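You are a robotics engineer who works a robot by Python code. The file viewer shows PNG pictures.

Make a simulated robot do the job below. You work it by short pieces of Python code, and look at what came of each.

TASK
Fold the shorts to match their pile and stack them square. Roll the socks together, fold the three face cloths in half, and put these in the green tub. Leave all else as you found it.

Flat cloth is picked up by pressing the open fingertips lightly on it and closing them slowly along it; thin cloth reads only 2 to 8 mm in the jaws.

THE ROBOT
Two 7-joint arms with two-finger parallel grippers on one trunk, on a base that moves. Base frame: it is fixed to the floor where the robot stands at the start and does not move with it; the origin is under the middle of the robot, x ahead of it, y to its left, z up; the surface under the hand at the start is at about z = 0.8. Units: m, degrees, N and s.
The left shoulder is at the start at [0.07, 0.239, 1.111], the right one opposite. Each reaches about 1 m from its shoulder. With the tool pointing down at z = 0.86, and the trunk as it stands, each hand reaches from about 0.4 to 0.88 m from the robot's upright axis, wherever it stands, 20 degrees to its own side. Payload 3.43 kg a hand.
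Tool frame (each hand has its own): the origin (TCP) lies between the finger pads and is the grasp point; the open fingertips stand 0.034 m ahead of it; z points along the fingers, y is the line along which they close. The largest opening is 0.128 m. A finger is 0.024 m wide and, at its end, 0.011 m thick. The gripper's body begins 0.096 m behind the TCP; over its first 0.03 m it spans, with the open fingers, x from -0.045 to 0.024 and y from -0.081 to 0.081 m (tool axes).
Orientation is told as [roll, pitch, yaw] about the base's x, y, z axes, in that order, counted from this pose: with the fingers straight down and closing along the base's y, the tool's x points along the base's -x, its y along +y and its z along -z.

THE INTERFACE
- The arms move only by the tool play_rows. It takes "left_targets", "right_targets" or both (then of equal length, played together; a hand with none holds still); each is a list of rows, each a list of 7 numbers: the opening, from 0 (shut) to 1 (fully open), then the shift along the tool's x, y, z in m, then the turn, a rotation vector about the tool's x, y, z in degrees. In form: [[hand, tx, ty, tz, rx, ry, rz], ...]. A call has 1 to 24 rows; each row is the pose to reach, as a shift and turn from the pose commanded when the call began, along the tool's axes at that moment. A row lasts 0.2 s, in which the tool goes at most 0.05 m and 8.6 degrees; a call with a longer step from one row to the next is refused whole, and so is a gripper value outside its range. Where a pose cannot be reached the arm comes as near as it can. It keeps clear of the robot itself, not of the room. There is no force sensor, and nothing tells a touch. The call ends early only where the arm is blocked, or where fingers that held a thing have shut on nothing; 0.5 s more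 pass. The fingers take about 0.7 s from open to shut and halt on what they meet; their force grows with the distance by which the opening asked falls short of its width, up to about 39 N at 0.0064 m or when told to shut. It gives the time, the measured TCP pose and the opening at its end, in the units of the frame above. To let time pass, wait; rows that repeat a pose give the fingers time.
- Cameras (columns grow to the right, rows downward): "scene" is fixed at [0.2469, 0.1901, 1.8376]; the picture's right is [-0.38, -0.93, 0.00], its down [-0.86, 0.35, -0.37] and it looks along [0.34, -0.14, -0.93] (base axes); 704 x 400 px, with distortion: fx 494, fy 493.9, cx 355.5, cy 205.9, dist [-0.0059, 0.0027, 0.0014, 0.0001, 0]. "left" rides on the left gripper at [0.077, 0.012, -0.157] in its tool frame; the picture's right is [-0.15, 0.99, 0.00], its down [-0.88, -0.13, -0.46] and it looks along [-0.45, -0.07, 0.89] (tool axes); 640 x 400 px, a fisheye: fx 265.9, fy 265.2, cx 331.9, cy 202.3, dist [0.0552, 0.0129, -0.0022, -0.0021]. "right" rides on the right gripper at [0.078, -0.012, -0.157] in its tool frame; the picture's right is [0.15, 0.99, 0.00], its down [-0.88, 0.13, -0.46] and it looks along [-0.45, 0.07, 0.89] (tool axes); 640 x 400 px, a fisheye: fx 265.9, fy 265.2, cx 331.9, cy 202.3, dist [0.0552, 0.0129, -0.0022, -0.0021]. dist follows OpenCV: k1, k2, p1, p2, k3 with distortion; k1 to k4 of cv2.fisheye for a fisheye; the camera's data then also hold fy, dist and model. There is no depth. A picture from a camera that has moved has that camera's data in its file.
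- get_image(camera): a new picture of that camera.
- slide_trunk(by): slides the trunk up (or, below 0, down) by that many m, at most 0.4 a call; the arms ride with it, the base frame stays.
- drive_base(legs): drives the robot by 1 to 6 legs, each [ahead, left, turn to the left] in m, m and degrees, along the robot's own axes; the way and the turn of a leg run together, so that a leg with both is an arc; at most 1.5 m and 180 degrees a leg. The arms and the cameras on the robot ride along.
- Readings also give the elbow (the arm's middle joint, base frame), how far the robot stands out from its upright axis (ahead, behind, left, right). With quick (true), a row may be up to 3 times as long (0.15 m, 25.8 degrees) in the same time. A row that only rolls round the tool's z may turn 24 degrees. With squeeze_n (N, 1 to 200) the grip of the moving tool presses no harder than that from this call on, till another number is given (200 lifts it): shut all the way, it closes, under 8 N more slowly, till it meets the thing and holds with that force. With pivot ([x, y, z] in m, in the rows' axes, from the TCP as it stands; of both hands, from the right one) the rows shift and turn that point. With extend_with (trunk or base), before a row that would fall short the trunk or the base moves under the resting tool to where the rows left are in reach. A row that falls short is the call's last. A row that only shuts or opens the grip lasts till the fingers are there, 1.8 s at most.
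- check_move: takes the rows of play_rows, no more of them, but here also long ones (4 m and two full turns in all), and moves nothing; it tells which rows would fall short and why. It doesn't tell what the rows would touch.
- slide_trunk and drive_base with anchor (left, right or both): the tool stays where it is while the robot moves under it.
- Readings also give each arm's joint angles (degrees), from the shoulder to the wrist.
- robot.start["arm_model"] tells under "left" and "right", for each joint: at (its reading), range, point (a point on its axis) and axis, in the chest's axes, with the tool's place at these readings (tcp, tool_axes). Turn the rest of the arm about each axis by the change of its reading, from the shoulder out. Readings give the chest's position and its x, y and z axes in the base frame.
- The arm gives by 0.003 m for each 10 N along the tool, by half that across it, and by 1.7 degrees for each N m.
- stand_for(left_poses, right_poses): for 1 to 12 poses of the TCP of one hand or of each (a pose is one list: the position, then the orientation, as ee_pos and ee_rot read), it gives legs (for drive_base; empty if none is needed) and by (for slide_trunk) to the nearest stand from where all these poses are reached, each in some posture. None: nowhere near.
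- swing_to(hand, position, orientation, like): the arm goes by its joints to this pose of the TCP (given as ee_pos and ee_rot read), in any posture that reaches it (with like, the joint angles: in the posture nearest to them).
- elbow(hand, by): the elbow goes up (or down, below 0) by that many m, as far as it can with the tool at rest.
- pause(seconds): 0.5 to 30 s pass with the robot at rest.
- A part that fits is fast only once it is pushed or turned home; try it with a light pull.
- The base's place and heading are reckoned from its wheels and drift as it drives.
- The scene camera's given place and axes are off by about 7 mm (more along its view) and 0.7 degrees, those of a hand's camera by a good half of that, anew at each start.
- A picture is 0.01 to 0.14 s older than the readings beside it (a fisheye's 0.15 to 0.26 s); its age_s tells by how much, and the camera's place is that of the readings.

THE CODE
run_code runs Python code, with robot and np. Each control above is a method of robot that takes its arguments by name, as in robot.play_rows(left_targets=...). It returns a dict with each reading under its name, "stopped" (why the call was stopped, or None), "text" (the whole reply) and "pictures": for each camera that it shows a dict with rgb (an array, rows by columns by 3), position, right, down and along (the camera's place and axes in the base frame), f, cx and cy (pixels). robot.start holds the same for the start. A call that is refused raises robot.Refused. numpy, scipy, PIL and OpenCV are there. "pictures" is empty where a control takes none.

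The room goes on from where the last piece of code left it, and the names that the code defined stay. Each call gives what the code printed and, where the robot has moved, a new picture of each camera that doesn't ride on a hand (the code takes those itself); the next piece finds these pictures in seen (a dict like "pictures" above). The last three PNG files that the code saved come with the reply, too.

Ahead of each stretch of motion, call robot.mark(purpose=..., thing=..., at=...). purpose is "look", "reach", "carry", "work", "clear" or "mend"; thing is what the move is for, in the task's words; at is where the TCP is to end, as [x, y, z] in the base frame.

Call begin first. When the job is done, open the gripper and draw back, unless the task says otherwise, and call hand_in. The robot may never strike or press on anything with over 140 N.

Request:
begin()

```text
The code runs in /workdir/runs/start0.
time_s: 0.0
left_ee_pos: [0.4557, 0.3575, 1.0408]
left_ee_rot: [0.0, 0.0, 0.0]
left_opening: 0.1282
left_joint angles: [123.1, 65.8, -101.6, 122.6, 111.2, -98.5, 57.0]
left_elbow: [0.245, 0.617, 1.218]
right_ee_pos: [0.5743, -0.0514, 1.0079]
right_ee_rot: [-0.1, 0.0, 0.0]
right_opening: 0.1282
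right_joint angles: [102.4, 22.4, -86.1, 99.1, -77.5, 96.5, -102.1]
right_elbow: [0.469, -0.372, 1.201]
trunk travel left (down, up): [-0.591, 0.349]
robot x, y, heading: [0.0005, 0.0004, 0.2]
stands out: [0.62, 0.3, 0.7, 0.44]
chest position: [0.0043, 0.0014, 1.111]
chest axes: [[1.0, 0.0, -0.0038], [0.0, 1.0, -0.0012], [0.0038, 0.0012, 1.0]]
at 0 s; pictures: scene
```

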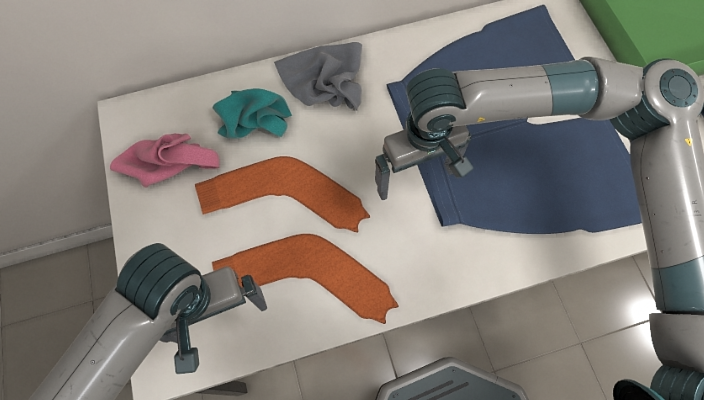

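```python
import numpy as np, cv2
from PIL import Image
print(robot.start.keys())
for k,v in robot.start.items():
    if k not in('pictures',): print(k, v if k!='text' else '')
P={}
for c in ['scene','left','right']:
    r=robot.get_image(camera=c)
    p=r['pictures'][c]; P[c]=p
    print(c,{k:v for k,v in p.items() if k!='rgb'})
    im=Image.fromarray(p['rgb']); im=im.resize((im.width*2,im.height*2),Image.LANCZOS); im.save(f'{c}.png')
```

```text
dict_keys(['stopped', 'text', 'time_s', 'left_ee_pos', 'left_ee_rot', 'left_opening', 'left_joint angles', 'left_elbow', 'right_ee_pos', 'right_ee_rot', 'right_opening', 'right_joint angles', 'right_elbow', 'trunk travel left (down, up)', 'robot x, y, heading', 'stands out', 'chest position', 'chest axes', 'pictures', 'arm_model'])
stopped None
text 
time_s 0.0
left_ee_pos [0.4557, 0.3575, 1.0408]
left_ee_rot [0.0, 0.0, 0.0]
left_opening 0.1282
left_joint angles [123.1, 65.8, -101.6, 122.6, 111.2, -98.5, 57.0]
left_elbow [0.245, 0.617, 1.218]
right_ee_pos [0.5743, -0.0514, 1.0079]
right_ee_rot [-0.1, 0.0, 0.0]
right_opening 0.1282
right_joint angles [102.4, 22.4, -86.1, 99.1, -77.5, 96.5, -102.1]
right_elbow [0.469, -0.372, 1.201]
trunk travel left (down, up) [-0.591, 0.349]
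robot x, y, heading [0.0005, 0.0004, 0.2]
stands out [0.62, 0.3, 0.7, 0.44]
chest position [0.0043, 0.0014, 1.111]
chest axes [[1.0, 0.0, -0.0038], [0.0, 1.0, -0.0012], [0.0038, 0.0012, 1.0]]
arm_model {'left': {'at': [123.09, 65.82, -101.62, 122.58, 111.18, -98.47, 56.98], 'range': [[-66.0, 170.0], [-23.0, 147.0], [-147.0, 147.0], [2.0, 144.0], [-164.0, 164.0], [-115.0, 115.0], [-172.0, 172.0]], 'point': [[0.0657, 0.1619, 0.0008], [0.0657, 0.2381, 0.0009], [0.1097, 0.3553, 0.03], [0.2404, 0.6157, 0.1082], [0.3228, 0.5443, 0.1362], [0.446, 0.3545, 0.1704], [0.4464, 0.3546, 0.1154]], 'axis': [[0.0, -1.0, -0.0012], [-0.5491, -0.001, 0.8357], [-0.3423, -0.912, -0.226], [0.3843, 0.0836, -0.9194], [-0.5382, 0.8295, -0.1495], [-0.8383, -0.5452, -0.0071], [-0.0071, -0.002, 1.0]], 'slides': [False, False, False, False, False, False, False], 'tcp': [0.4477, 0.355, -0.0656], 'tool_axes': [[-1.0, -0.0003, -0.0071], [-0.0003, 1.0, 0.002], [0.0071, 0.002, -1.0]]}, 'right': {'at': [102.36, 22.35, -86.13, 99.15, -77.46, 96.48, -102.12], 'range': [[-66.0, 170.0], [-23.0, 147.0], [-147.0, 147.0], [2.0, 144.0], [-164.0, 164.0], [-115.0, 115.0], [-172.0, 172.0]], 'point': [[0.0657, -0.1647, 0.0004], [0.0657, -0.2408, 0.0003], [0.1817, -0.2897, 0.0261], [0.4641, -0.3737, 0.0913], [0.5173, -0.2765, 0.111], [0.5648, -0.0542, 0.1375], [0.5652, -0.0541, 0.0825]], 'axis': [[0.0, -1.0, -0.0012], [0.2177, 0.0012, -0.976], [0.9027, -0.3805, 0.2009], [-0.2423, -0.0636, 0.9681], [0.2075, 0.9714, 0.1157], [-0.9777, 0.2097, -0.0066], [0.007, 0.0014, -1.0]], 'slides': [False, False, False, False, False, False, False], 'tcp': [0.5665, -0.0539, -0.0985], 'tool_axes': [[-1.0, -0.0003, -0.007], [-0.0003, 1.0, 0.0014], [0.007, 0.0014, -1.0]]}}
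scene {'position': array([0.2469, 0.1901, 1.8376]), 'right': array([-0.3771, -0.9262,  0.    ]), 'down': array([-0.8609,  0.3505, -0.3689]), 'along': array([ 0.3417, -0.1391, -0.9295]), 'f': 494.0, 'cx': 355.5, 'cy': 205.9, 'fy': 493.9, 'dist': array([-0.0059,  0.0027,  0.0014,  0.0001,  0.    ]), 'model': 'radial', 'age_s': 0.083}
left {'position': array([0.3772, 0.3693, 1.197 ]), 'right': array([ 1.450e-01,  9.895e-01, -8.000e-04]), 'down': array([ 0.8811, -0.1288,  0.455 ]), 'along': array([ 0.4502, -0.0667, -0.8904]), 'f': 265.9, 'cx': 331.9, 'cy': 202.3, 'fy': 265.2, 'dist': array([ 0.0552,  0.0129, -0.0022, -0.0021]), 'model': 'fisheye', 'age_s': 0.185}
right {'position': array([ 0.4968, -0.0631,  1.165 ]), 'right': array([-0.148,  0.989, -0.001]), 'down': array([0.8808, 0.1323, 0.4546]), 'along': array([ 0.4497,  0.0663, -0.8907]), 'f': 265.9, 'cx': 331.9, 'cy': 202.3, 'fy': 265.2, 'dist': array([ 0.0552,  0.0129, -0.0022, -0.0021]), 'model': 'fisheye', 'age_s': 0.205}
at 0 s; pictures: scene.png, left.png, right.png
```

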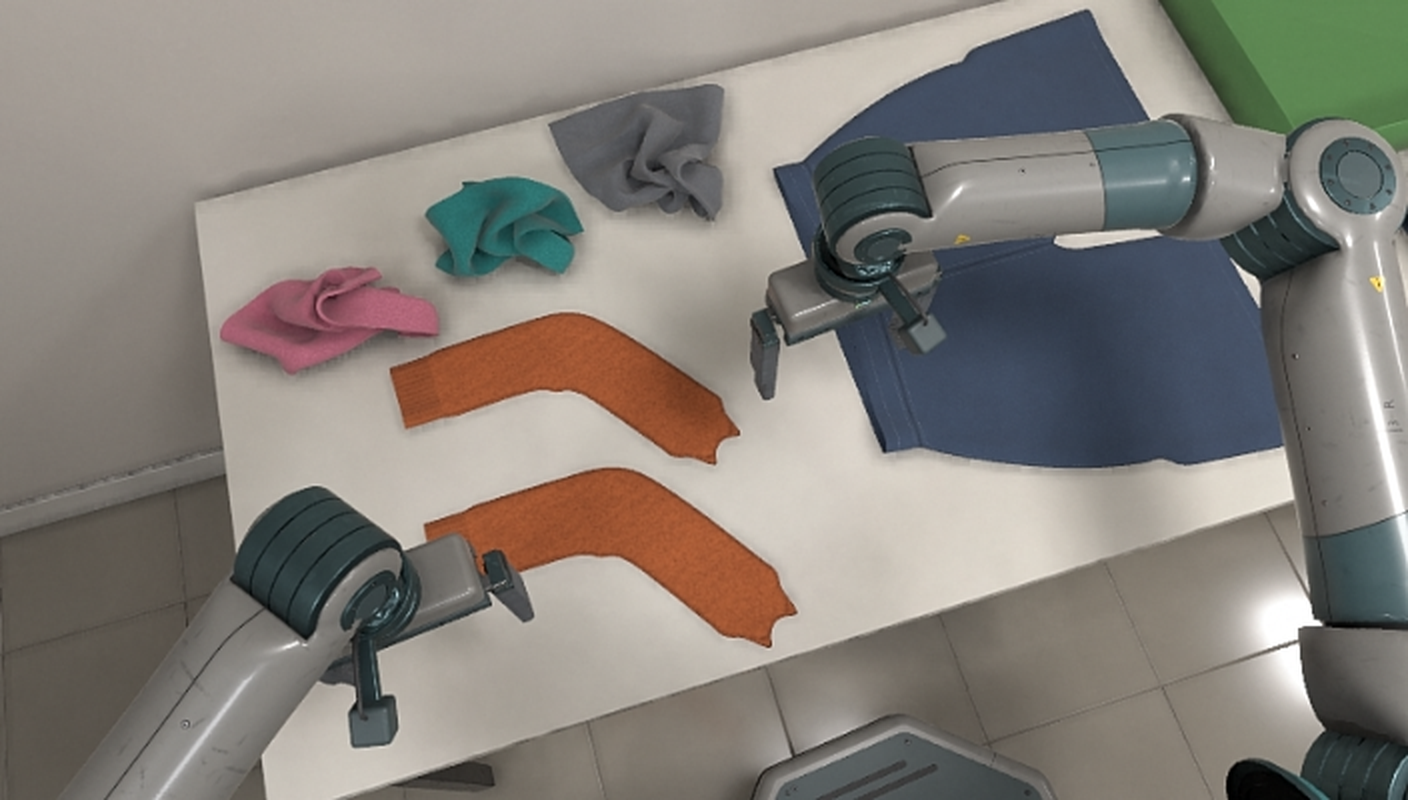

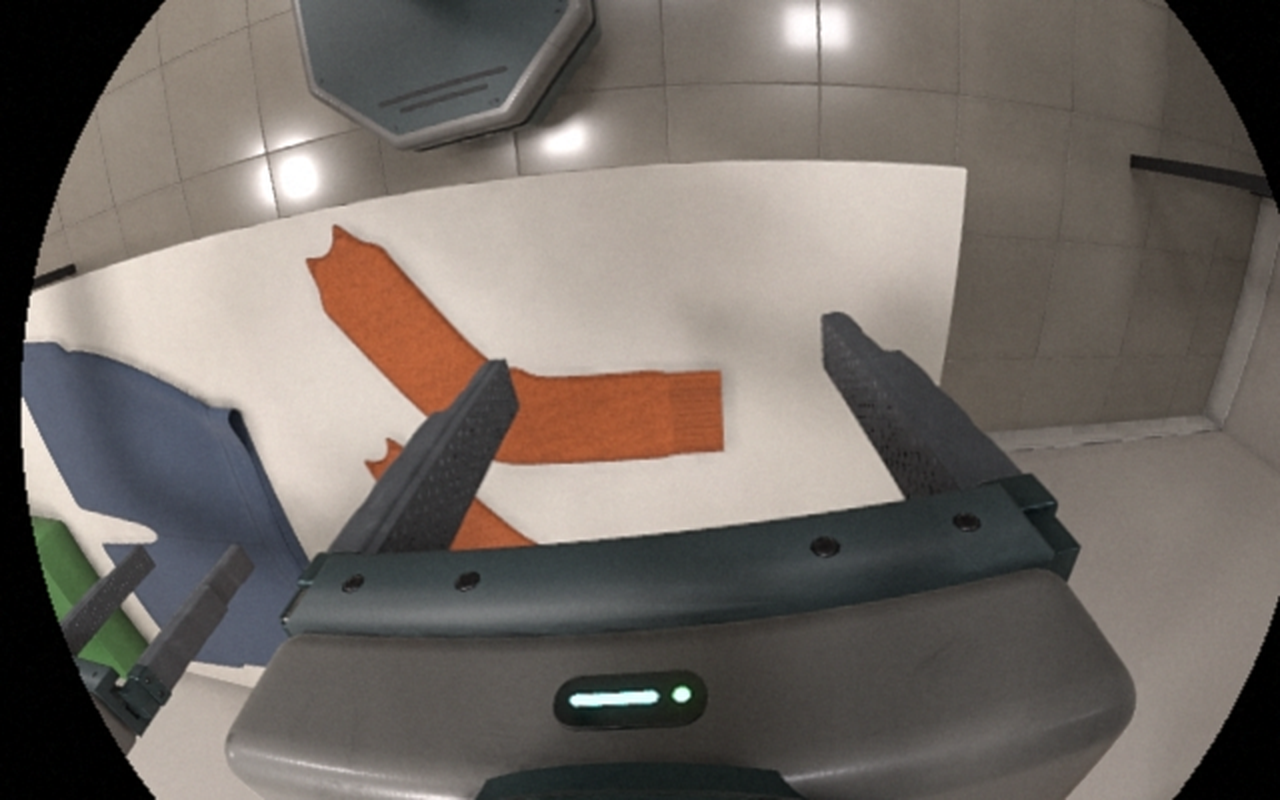

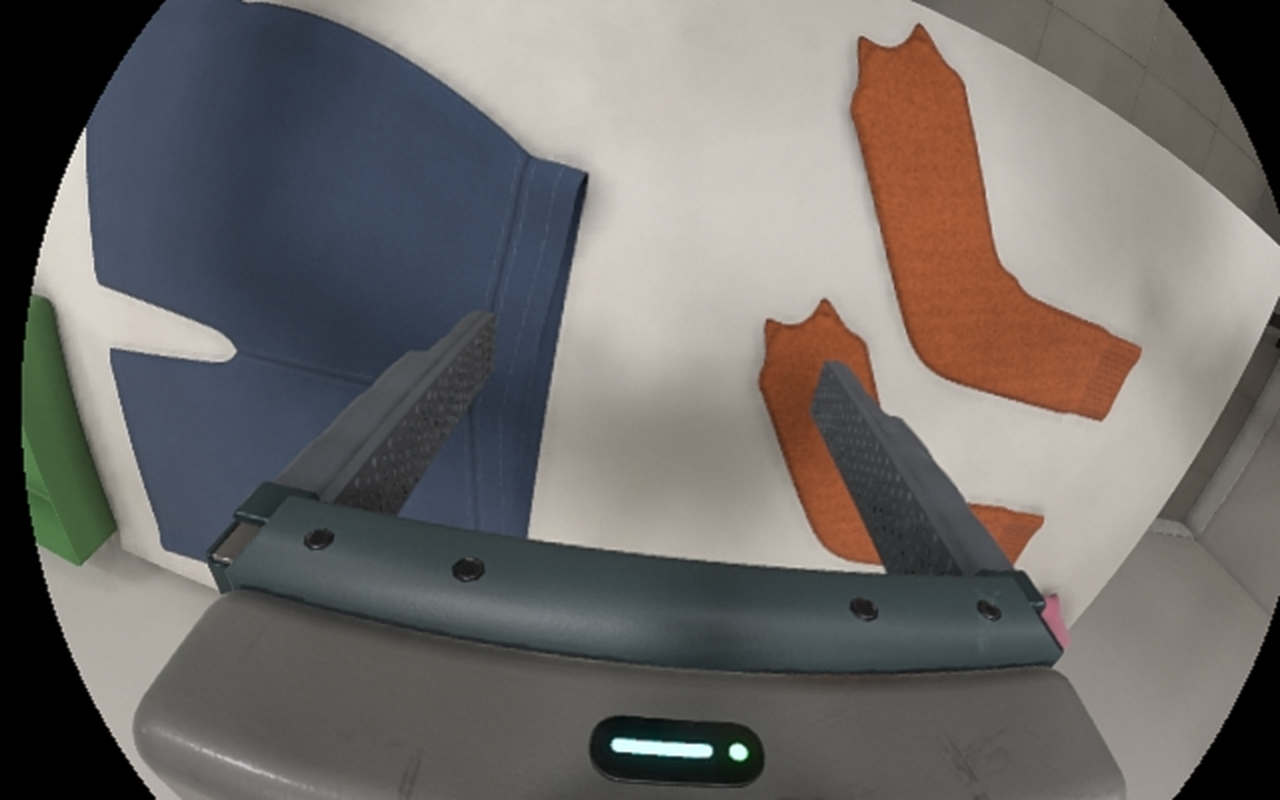

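```python
from scipy.spatial.transform import Rotation as Rot
def proj(p, X):
    X=np.asarray(X,float); d=X-p['position']
    x=d@p['right']; y=d@p['down']; z=d@p['along']
    k=p['dist']
    if p['model']=='fisheye':
        r=np.hypot(x,y); th=np.arctan2(r,z)
        td=th*(1+k[0]*th**2+k[1]*th**4+k[2]*th**6+k[3]*th**8)
        s=td/np.maximum(r,1e-9); u=x*s; v=y*s
        bad=th>1.35
        u=np.where(bad,-99,u)
    else:
        a=x/z;b=y/z;r2=a*a+b*b; f=1+k[0]*r2+k[1]*r2**2+k[4]*r2**3
        u=a*f+2*k[2]*a*b+k[3]*(r2+2*a*a); v=b*f+k[2]*(r2+2*b*b)+2*k[3]*a*b
    return np.stack([p['cx']+p['f']*u,p['cy']+p['fy']*v],-1)
def ray(p,u,v):
    a=(u-p['cx'])/p['f']; b=(v-p['cy'])/p['fy']; k=p['dist']
    if p['model']=='fisheye':
        td=np.hypot(a,b); th=td
        for i in range(30): th=td/(1+k[0]*th**2+k[1]*th**4+k[2]*th**6+k[3]*th**8)
        s=np.sin(th)/max(td,1e-9); d=np.array([a*s,b*s,np.cos(th)])
    else:
        x,y=a,b
        for i in range(10):
            r2=x*x+y*y; f=1+k[0]*r2+k[1]*r2**2
            x=(a-2*k[2]*x*y-k[3]*(r2+2*x*x))/f; y=(b-k[2]*(r2+2*y*y)-2*k[3]*x*y)/f
        d=np.array([x,y,1.])
    w=d[0]*p['right']+d[1]*p['down']+d[2]*p['along']
    return w/np.linalg.norm(w)
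def hit(p,u,v,z=0.8):
    w=ray(p,u,v); t=(z-p['position'][2])/w[2]; return p['position']+t*w
def tri(obs):
    A=np.zeros((3,3));b=np.zeros(3)
    for p,u,v in obs:
        w=ray(p,u,v); M=np.eye(3)-np.outer(w,w); A+=M; b+=M@p['position']
    X=np.linalg.solve(A,b)
    return X,[float(np.linalg.norm(np.cross(X-p['position'],ray(p,u,v)))) for p,u,v in obs]
def ortho(p,xr=(0.2,1.1),yr=(-1.0,0.7),z=0.8,res=0.00125,grid=0.1,name=None,pts=None):
    xs=np.arange(xr[1],xr[0],-res); ys=np.arange(yr[1],yr[0],-res)
    Y,X=np.meshgrid(ys,xs); G=np.stack([X,Y,np.full_like(X,z)],-1)
    uv=proj(p,G).astype(np.float32)
    im=cv2.remap(p['rgb'],uv[...,0],uv[...,1],cv2.INTER_CUBIC,borderMode=cv2.BORDER_CONSTANT)
    if grid:
        ov=im.copy()
        for x in np.arange(np.ceil(xr[0]/grid)*grid,xr[1],grid):
            r=int(round((xr[1]-x)/res)); cv2.line(ov,(0,r),(im.shape[1],r),(255,255,0),1)
        for y in np.arange(np.ceil(yr[0]/grid)*grid,yr[1],grid):
            c=int(round((yr[1]-y)/res)); cv2.line(ov,(c,0),(c,im.shape[0]),(255,255,0),1)
        im=cv2.addWeighted(ov,0.35,im,0.65,0)
        for x in np.arange(np.ceil(xr[0]/grid)*grid,xr[1],grid):
            r=int(round((xr[1]-x)/res)); cv2.putText(im,f'{x:.2f}',(2,r-2),0,0.42,(255,0,0),1,cv2.LINE_AA)
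        for y in np.arange(np.ceil(yr[0]/grid)*grid,yr[1],grid):
            c=int(round((yr[1]-y)/res)); cv2.putText(im,f'{y:.2f}',(c+2,12),0,0.42,(255,0,0),1,cv2.LINE_AA)
    if pts is not None:
        for q in pts: cv2.circle(im,(int(round((yr[1]-q[1])/res)),int(round((xr[1]-q[0])/res))),3,(255,0,255),-1)
    if name: Image.fromarray(im).save(name)
    return im
for c in P: ortho(P[c],name=f'o_{c}.png')
# table height by triangulation
print(tri([(P['scene'],796/2,612/2),(P['left'],307/2,261/2),(P['right'],861/2,37/2)]))
print(tri([(P['scene'],768/2,646/2),(P['left'],336/2,225/2),(P['right'],920/2,24/2)]))
print(tri([(P['scene'],425/2,524/2),(P['left'],723/2,450/2),(P['right'],1102/2,420/2)]))
print(tri([(P['scene'],885/2,452/2),(P['left'],238/2,409/2),(P['right'],587/2,173/2)]))
```

```text
(array([0.39354375, 0.04698953, 0.79024236]), [0.012480053231473843, 0.008200550010340474, 0.006980472706551871])
(array([0.37182541, 0.08760176, 0.79022483]), [0.011607654651082449, 0.007763004745677114, 0.006328186548752304])
(array([0.6283915 , 0.37794769, 0.80272543]), [0.008988841345769846, 0.006620596269442606, 0.005147500143776789])
(array([ 0.52096795, -0.12217131,  0.77848589]), [0.01144445309770373, 0.007336125164283273, 0.0076805619518252296])
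at 0 s; pictures: o_scene.png, o_left.png, o_right.png
```

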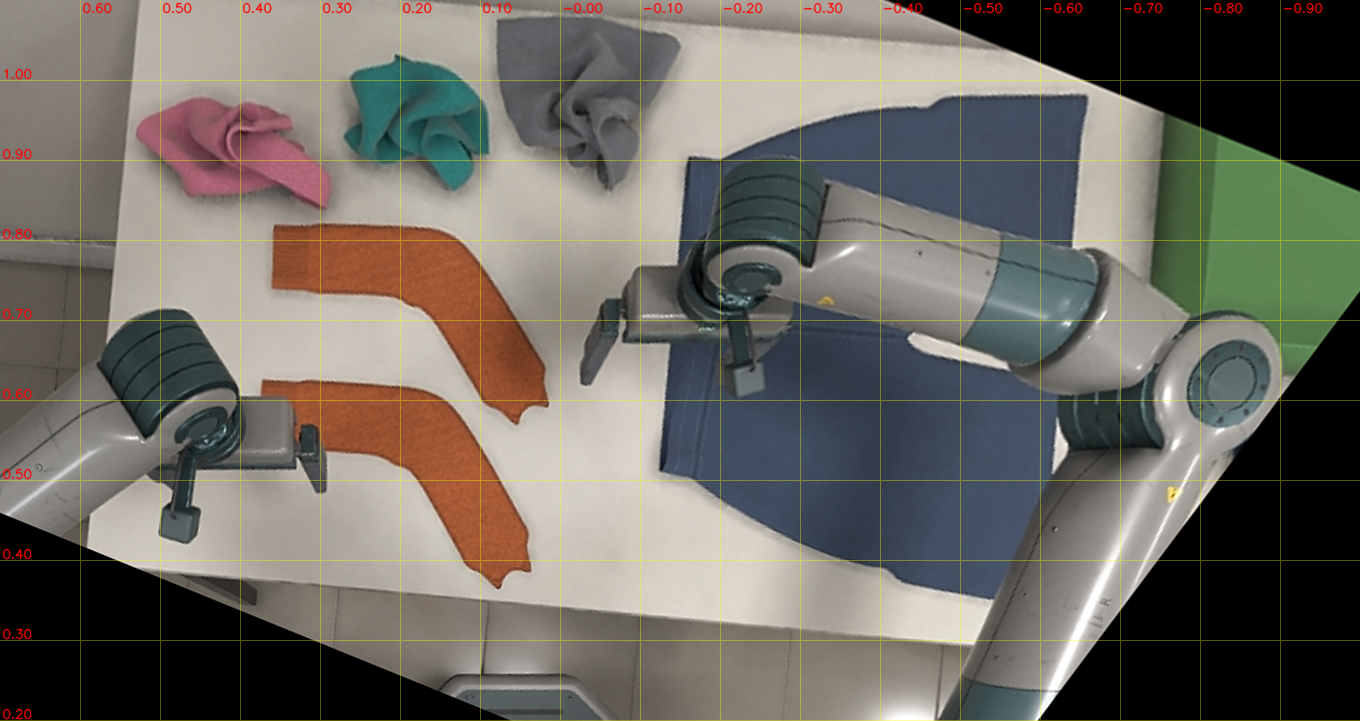

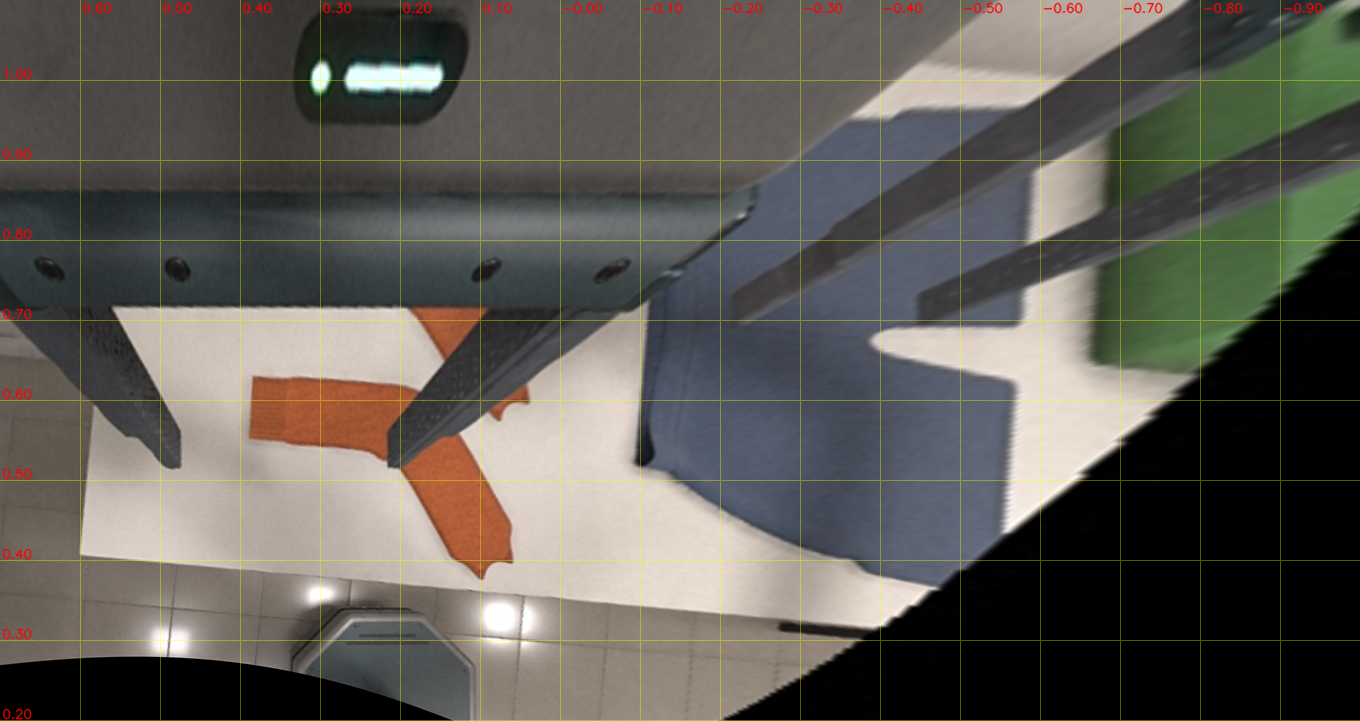

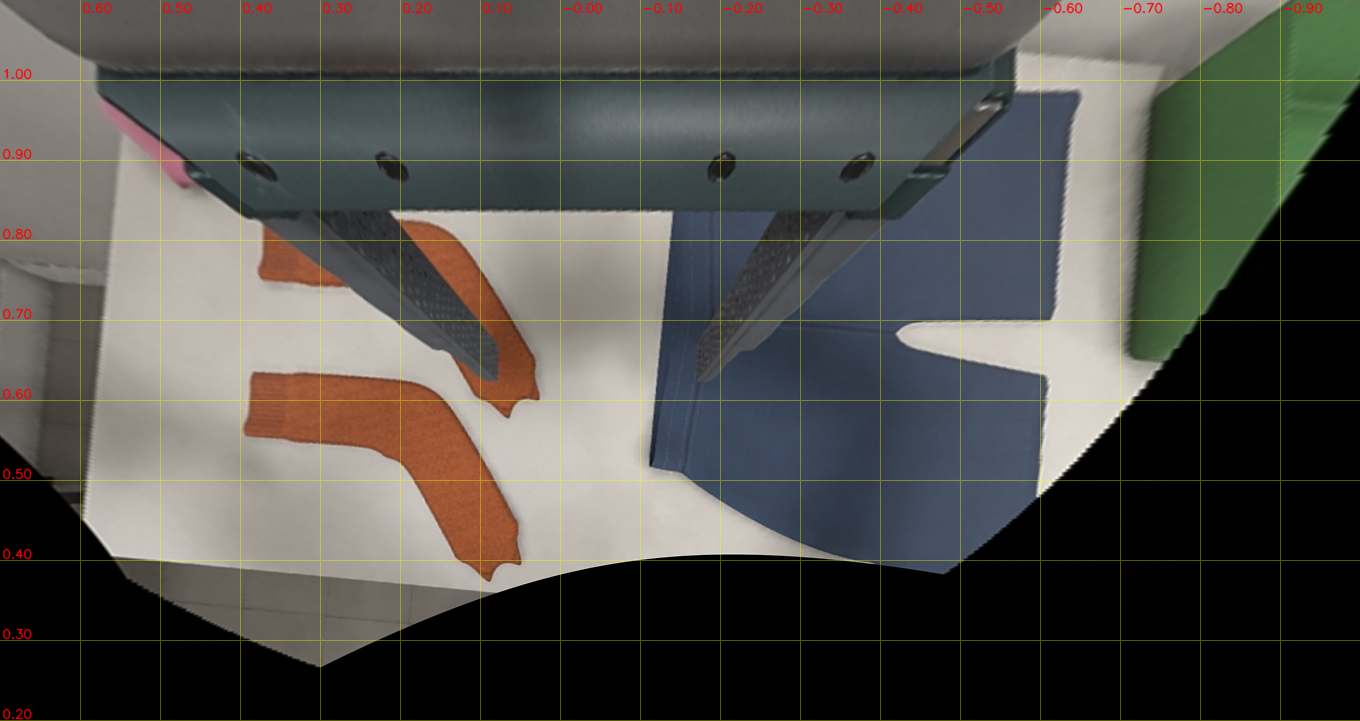

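```python
from scipy.spatial.transform import Slerp
R0=np.diag([-1.,1,-1])
def Rm(rpy): return Rot.from_euler('xyz',rpy,degrees=True).as_matrix()@R0
def rpy(R): return Rot.from_matrix(R@R0).as_euler('xyz',degrees=True)
S={'last':robot.start}
CMD={}
def sync(r,hands=('left','right')):
    S['last']=r
    for h in hands:
        o=CMD[h][2] if h in CMD else 1.0
        CMD[h]=(np.array(r[h+'_ee_pos'],float),Rm(r[h+'_ee_rot']),o)
sync(robot.start)
def show(r=None):
    r=r or S['last']
    print('t',r['time_s'],'stopped:',r['stopped'],'base',r['robot x, y, heading'],'chest z',r['chest position'][2])
    for h in('left','right'):
        print(' ',h,r[h+'_ee_pos'],r[h+'_ee_rot'],'open',r[h+'_opening'],'q',r[h+'_joint angles'],'elb',r[h+'_elbow'])
def torows(h,seq,start=None):
    p0,Q0,_=start or CMD[h]
    return [[float(np.clip(o,0,1)),*map(float,Q0.T@(p-p0)),*map(float,Rot.from_matrix(Q0.T@Q).as_rotvec(degrees=True))] for p,Q,o in seq]
def snap(c,name=None,scale=2):
    p=robot.get_image(camera=c)['pictures'][c]; P[c]=p
    if name:
        im=Image.fromarray(p['rgb']); im.resize((int(im.width*scale),int(im.height*scale)),Image.LANCZOS).save(name)
    return p
TY=-5.2
U=np.array([np.cos(np.radians(TY)),np.sin(np.radians(TY)),0]); V=np.array([-U[1],U[0],0]); Z=np.array([0,0,1.])
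def W(u,v,z): return u*U+v*V+z*Z
def T(p): p=np.asarray(p,float); return np.array([p@U,p@V,p[2]])
def drive_to(u,v,head=TY,**kw):
    x,y,h=S['last']['robot x, y, heading']; d=W(u,v,0)[:2]-np.array([x,y]); dh=head-h
    a=np.radians(h+dh/2); k=1 if abs(dh)<1e-6 else (np.radians(dh)/2)/np.sin(np.radians(dh)/2)
    leg=[k*(d[0]*np.cos(a)+d[1]*np.sin(a)),k*(-d[0]*np.sin(a)+d[1]*np.cos(a)),dh]
    r=robot.drive_base(legs=[[float(x) for x in leg]],**kw); sync(r); return r
robot.mark(purpose='reach',thing='shorts',at=[0.66,-0.43,1.01])
r=drive_to(0.12,-0.32); show(r); print(r['text'])
snap('right','right.png'); snap('left','left.png')
```

```text
t 2.7 stopped: None base [0.0915, -0.3268, -5.7] chest z 1.111
  left [0.5796, -0.0214, 1.0407] [0.0, 0.1, -5.7] open 0.1282 q [123.0, 65.8, -101.6, 122.5, 111.2, -98.4, 56.9] elb [0.396, 0.259, 1.218]
  right [0.6567, -0.44, 1.0076] [-0.1, 0.1, -5.8] open 0.1282 q [102.3, 22.3, -86.2, 99.0, -77.4, 96.5, -102.2] elb [0.519, -0.748, 1.201]
time_s: 2.7
left_ee_pos: [0.5796, -0.0214, 1.0407]
left_ee_rot: [0.0, 0.1, -5.7]
left_opening: 0.1282
left_joint angles: [123.0, 65.8, -101.6, 122.5, 111.2, -98.4, 56.9]
left_elbow: [0.396, 0.259, 1.218]
right_ee_pos: [0.6567, -0.44, 1.0076]
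right_ee_rot: [-0.1, 0.1, -5.8]
right_opening: 0.1282
right_joint angles: [102.3, 22.3, -86.2, 99.0, -77.4, 96.5, -102.2]
right_elbow: [0.519, -0.748, 1.201]
trunk travel left (down, up): [-0.591, 0.349]
robot x, y, heading: [0.0915, -0.3268, -5.7]
stands out: [0.62, 0.3, 0.69, 0.44]
chest position: [0.0946, -0.3304, 1.111]
chest axes: [[0.995, -0.1001, -0.0041], [0.1001, 0.995, -0.0006], [0.0041, 0.0002, 1.0]]
at 3 s; pictures: scene, right.png, left.png
```

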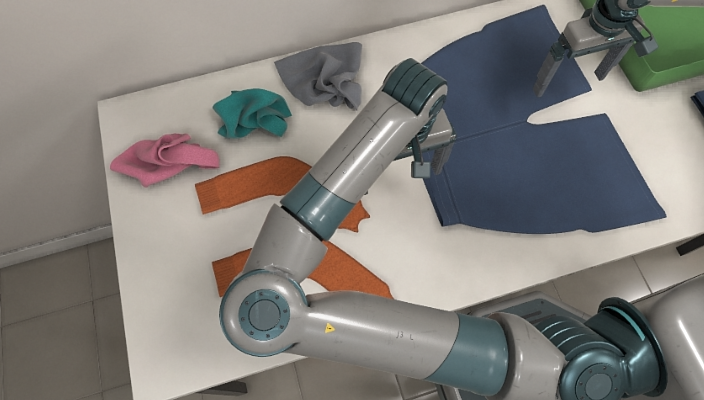

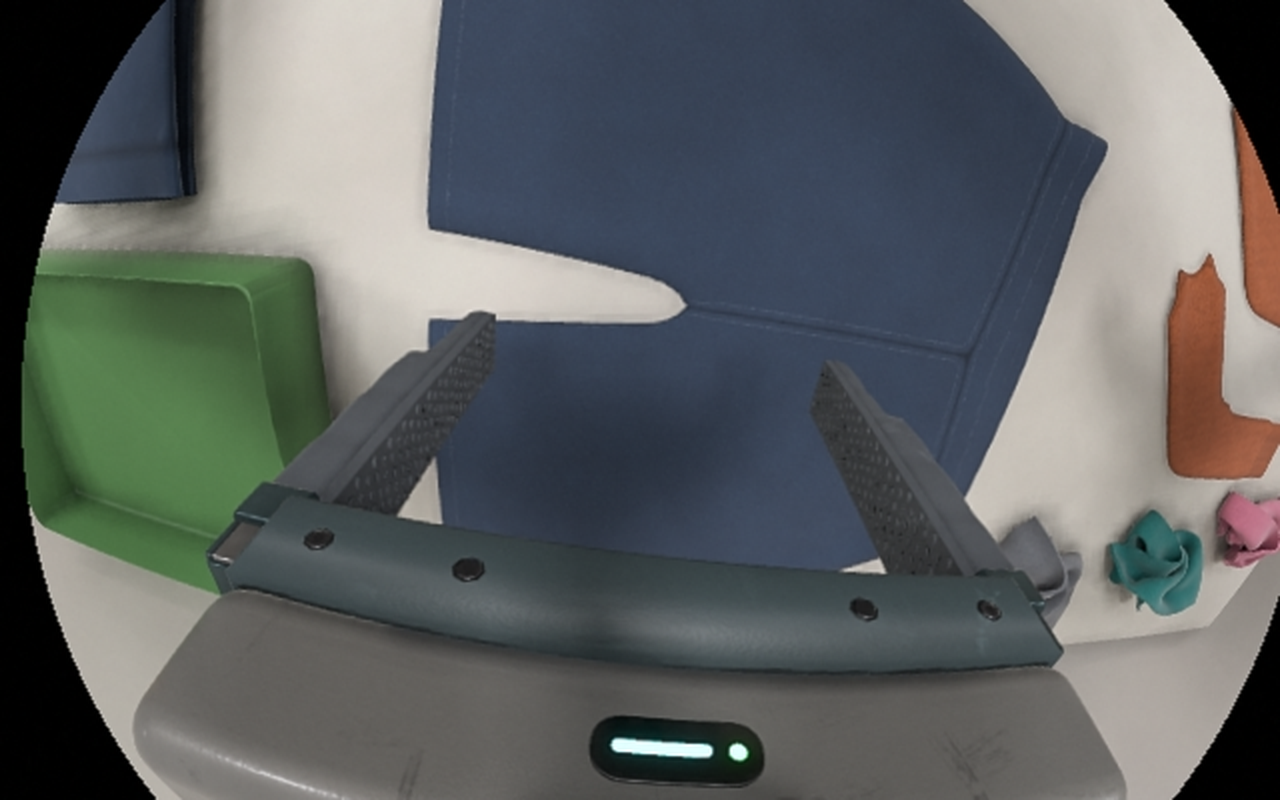

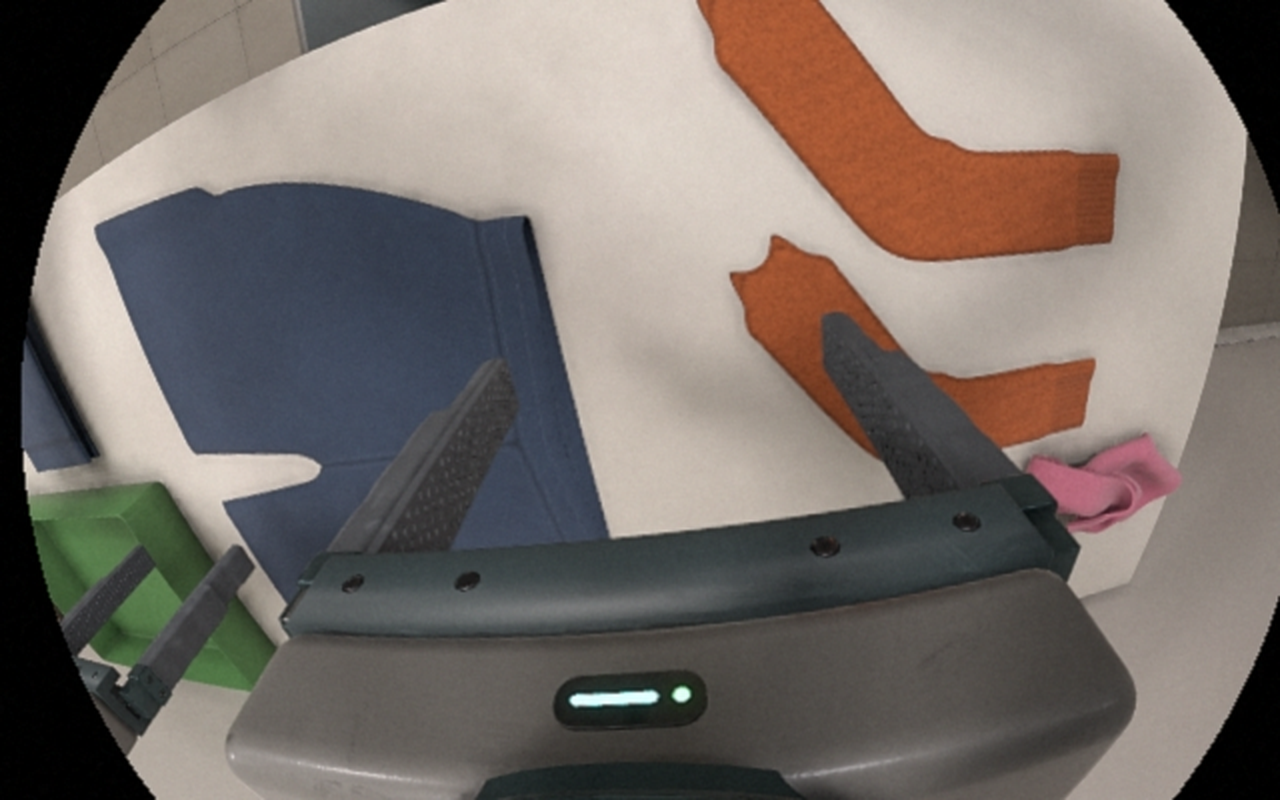

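```python
PIC={'s0':robot.start['pictures']['scene'],'s1':seen['scene'],'r1':P['right'],'l1':P['left']}
def interp(h,wps,start=None,vmax=0.045,wmax=8.0,ease=True):
    """wps: list of (pos,R,open[,nrows]); straight legs, rows sized to the limits"""
    p,Q,o=start or CMD[h]; seq=[]
    for w in wps:
        p1,Q1,o1=np.asarray(w[0],float),w[1],w[2]
        if Q1 is None: Q1=Q
        if o1 is None: o1=o
        rv=Rot.from_matrix(Q.T@Q1).as_rotvec()
        n=max(1,int(np.ceil(np.linalg.norm(p1-p)/vmax-1e-9)),int(np.ceil(np.degrees(np.linalg.norm(rv))/wmax-1e-9)))
        if len(w)>3 and w[3]: n=max(n,w[3])
        for i in range(1,n+1):
            s=i/n; seq.append((p+(p1-p)*s,Q@Rot.from_rotvec(rv*s).as_matrix(),o+(o1-o)*s))
        p,Q,o=p1,Q1,o1
    return seq
def play(left=None,right=None,verbose=True,**kw):
    seqs={h:list(s) for h,s in(('left',left),('right',right)) if s}
    n=max(len(s) for s in seqs.values())
    for h,s in seqs.items(): s+= [s[-1]]*(n-len(s))
    k=int(np.ceil(n/24)); m=int(np.ceil(n/k))
    for i in range(0,n,m):
        args={h+'_targets':torows(h,s[i:i+m]) for h,s in seqs.items()}
        r=robot.play_rows(**args,**kw); S['last']=r
        bad=False
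        for h,s in seqs.items():
            CMD[h]=s[i:i+m][-1]
            e=np.linalg.norm(np.array(r[h+'_ee_pos'])-CMD[h][0]); a=np.degrees(Rot.from_matrix(Rm(r[h+'_ee_rot']).T@CMD[h][1]).magnitude())
            if e>0.012 or a>4: bad=True; print('OFF',h,round(e,4),round(a,1))
        if r['stopped'] or bad:
            print(r['text']); sync(r,tuple(seqs)); r['bad']=True; return r
    if verbose: show(r)
    r['bad']=False
    return r
def check(left=None,right=None):
    seqs={h:list(s) for h,s in(('left',left),('right',right)) if s}
    n=max(len(s) for s in seqs.values())
    for h,s in seqs.items(): s+= [s[-1]]*(n-len(s))
    idx=np.unique(np.round(np.linspace(0,n-1,min(n,24))).astype(int))
    r=robot.check_move(**{h+'_targets':torows(h,[s[i] for i in idx]) for h,s in seqs.items()})
    print(r['text'][:900]); return r
tgt=W(0.56,-0.74,1.08)
seq=interp('right',[(tgt,Rm([-15,0,TY]),1.0)])
check(right=seq)
robot.mark(purpose='look',thing='pile of shorts',at=list(tgt))
r=play(right=seq)
p=snap('right','right.png'); PIC['r2']=p
ortho(p,xr=(0.15,1.05),yr=(-1.5,-0.4),res=0.001,name='o_right.png')
```

```text
every row is in reach
t 5.7 stopped: None base [0.0915, -0.3268, -5.7] chest z 1.1103
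  left [0.5791, -0.0215, 1.0409] [0.0, 0.1, -5.7] open 0.1282 q [123.0, 65.7, -101.6, 122.3, 111.2, -98.5, 56.8] elb [0.396, 0.259, 1.217]
  right [0.4891, -0.789, 1.0806] [-15.0, -0.1, -5.3] open 0.1282 q [135.9, 64.4, -112.1, 122.2, -72.7, 109.1, -126.9] elb [0.254, -0.963, 1.255]
at 6 s; pictures: scene, right.png, o_right.png
```

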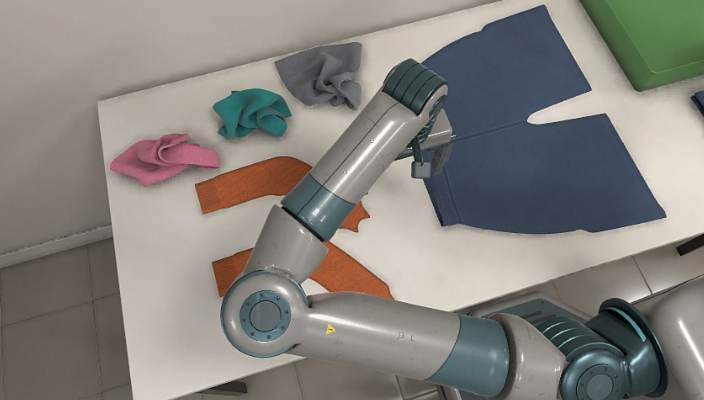

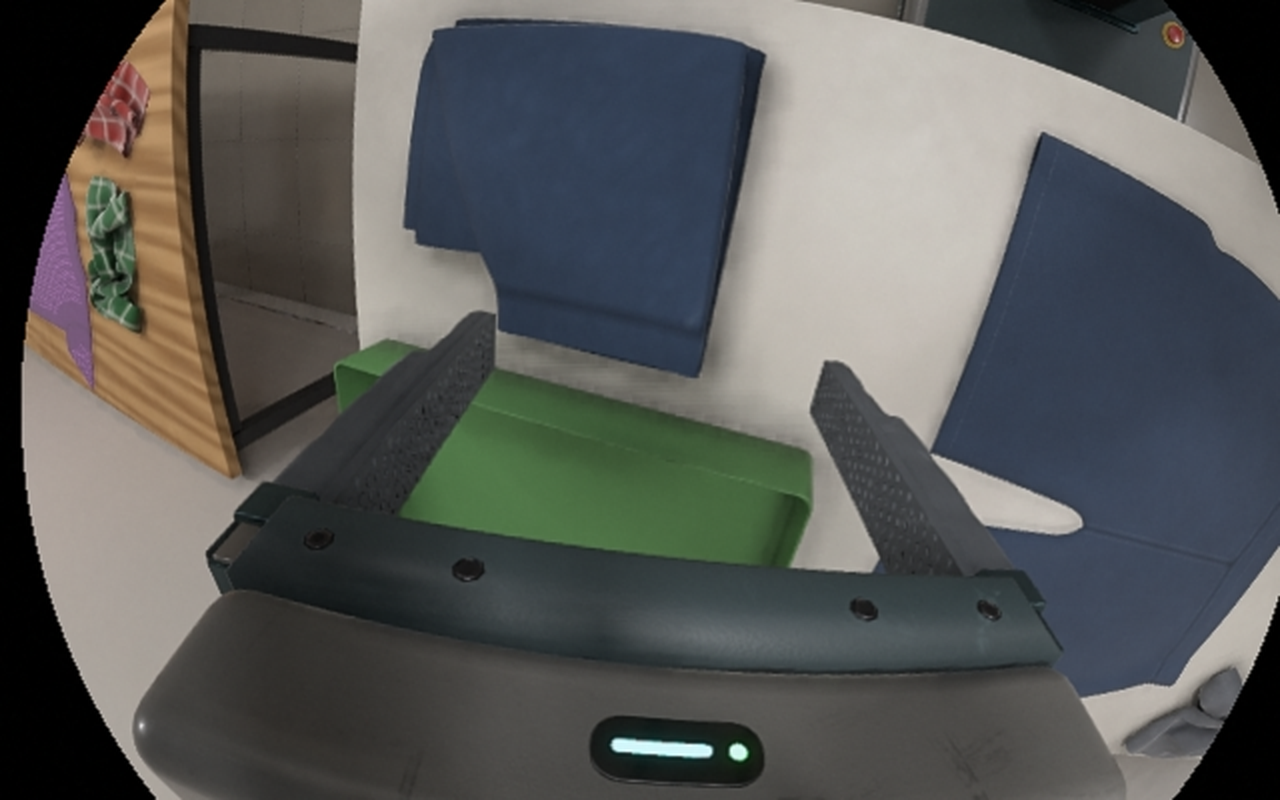

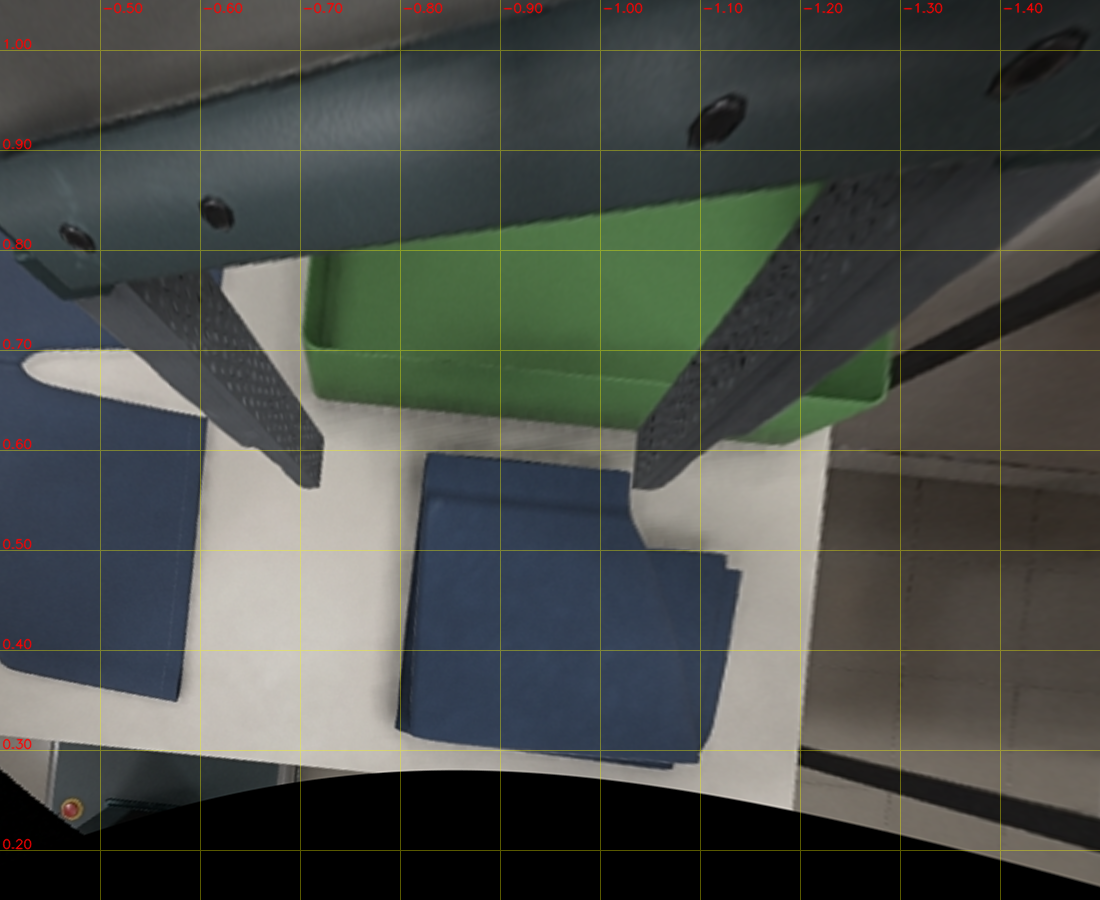

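```python
def orthoT(p,ur,vr,z=0.8,res=0.0005,grid=0.05,name=None,gain=1.0,gamma=1.0,pts=None,alpha=0.25):
    us=np.arange(ur[1],ur[0],-res); vs=np.arange(vr[1],vr[0],-res)
    Vv,Uu=np.meshgrid(vs,us); G=Uu[...,None]*U+Vv[...,None]*V+z*Z
    uv=proj(p,G).astype(np.float32)
    im=cv2.remap(p['rgb'],uv[...,0],uv[...,1],cv2.INTER_CUBIC,borderMode=cv2.BORDER_CONSTANT)
    im=np.clip(255*(np.clip(im/255.*gain,0,1))**gamma,0,255).astype(np.uint8)
    if grid:
        ov=im.copy()
        gu=np.arange(np.ceil(ur[0]/grid)*grid,ur[1],grid); gv=np.arange(np.ceil(vr[0]/grid)*grid,vr[1],grid)
        for x in gu: r=int(round((ur[1]-x)/res)); cv2.line(ov,(0,r),(im.shape[1],r),(255,255,0),1)
        for y in gv: c=int(round((vr[1]-y)/res)); cv2.line(ov,(c,0),(c,im.shape[0]),(255,255,0),1)
        im=cv2.addWeighted(ov,alpha,im,1-alpha,0)
        for x in gu: r=int(round((ur[1]-x)/res)); cv2.putText(im,f'{x:.2f}',(2,r-2),0,0.42,(255,0,0),1,cv2.LINE_AA)
        for y in gv: c=int(round((vr[1]-y)/res)); cv2.putText(im,f'{y:.2f}',(c+2,12),0,0.42,(255,0,0),1,cv2.LINE_AA)
    if pts is not None:
        for q in pts: cv2.circle(im,(int(round((vr[1]-q[1])/res)),int(round((ur[1]-q[0])/res))),3,(255,0,255),-1)
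    if name: Image.fromarray(im).save(name)
    return im
def crop(p,box,scale,name,gain=1.0,gamma=1.0):
    im=p['rgb'][box[1]:box[3],box[0]:box[2]]
    im=np.clip(255*(np.clip(im/255.*gain,0,1))**gamma,0,255).astype(np.uint8)
    im=Image.fromarray(im); im=im.resize((int(im.width*scale),int(im.height*scale)),Image.BICUBIC)
    if name: im.save(name)
    return np.array(im)
def snapavg(c,n=6):
    ps=[robot.get_image(camera=c)['pictures'][c] for i in range(n)]
    p=dict(ps[-1]); p['rgb']=np.mean([q['rgb'].astype(float) for q in ps],0).round().astype(np.uint8); P[c]=p; return p
p=snapavg('right'); PIC['r2']=p
orthoT(p,(0.3,0.75),(-1.15,-0.7),z=0.82,name='a.png',gain=2.2)
crop(p,(190,0,400,200),5,'b.png',gain=2.5)
crop(PIC['r1'],(10,0,130,120),7,'c.png',gain=2.5)
```

```text
at 6 s; pictures: a.png, b.png, c.png
```

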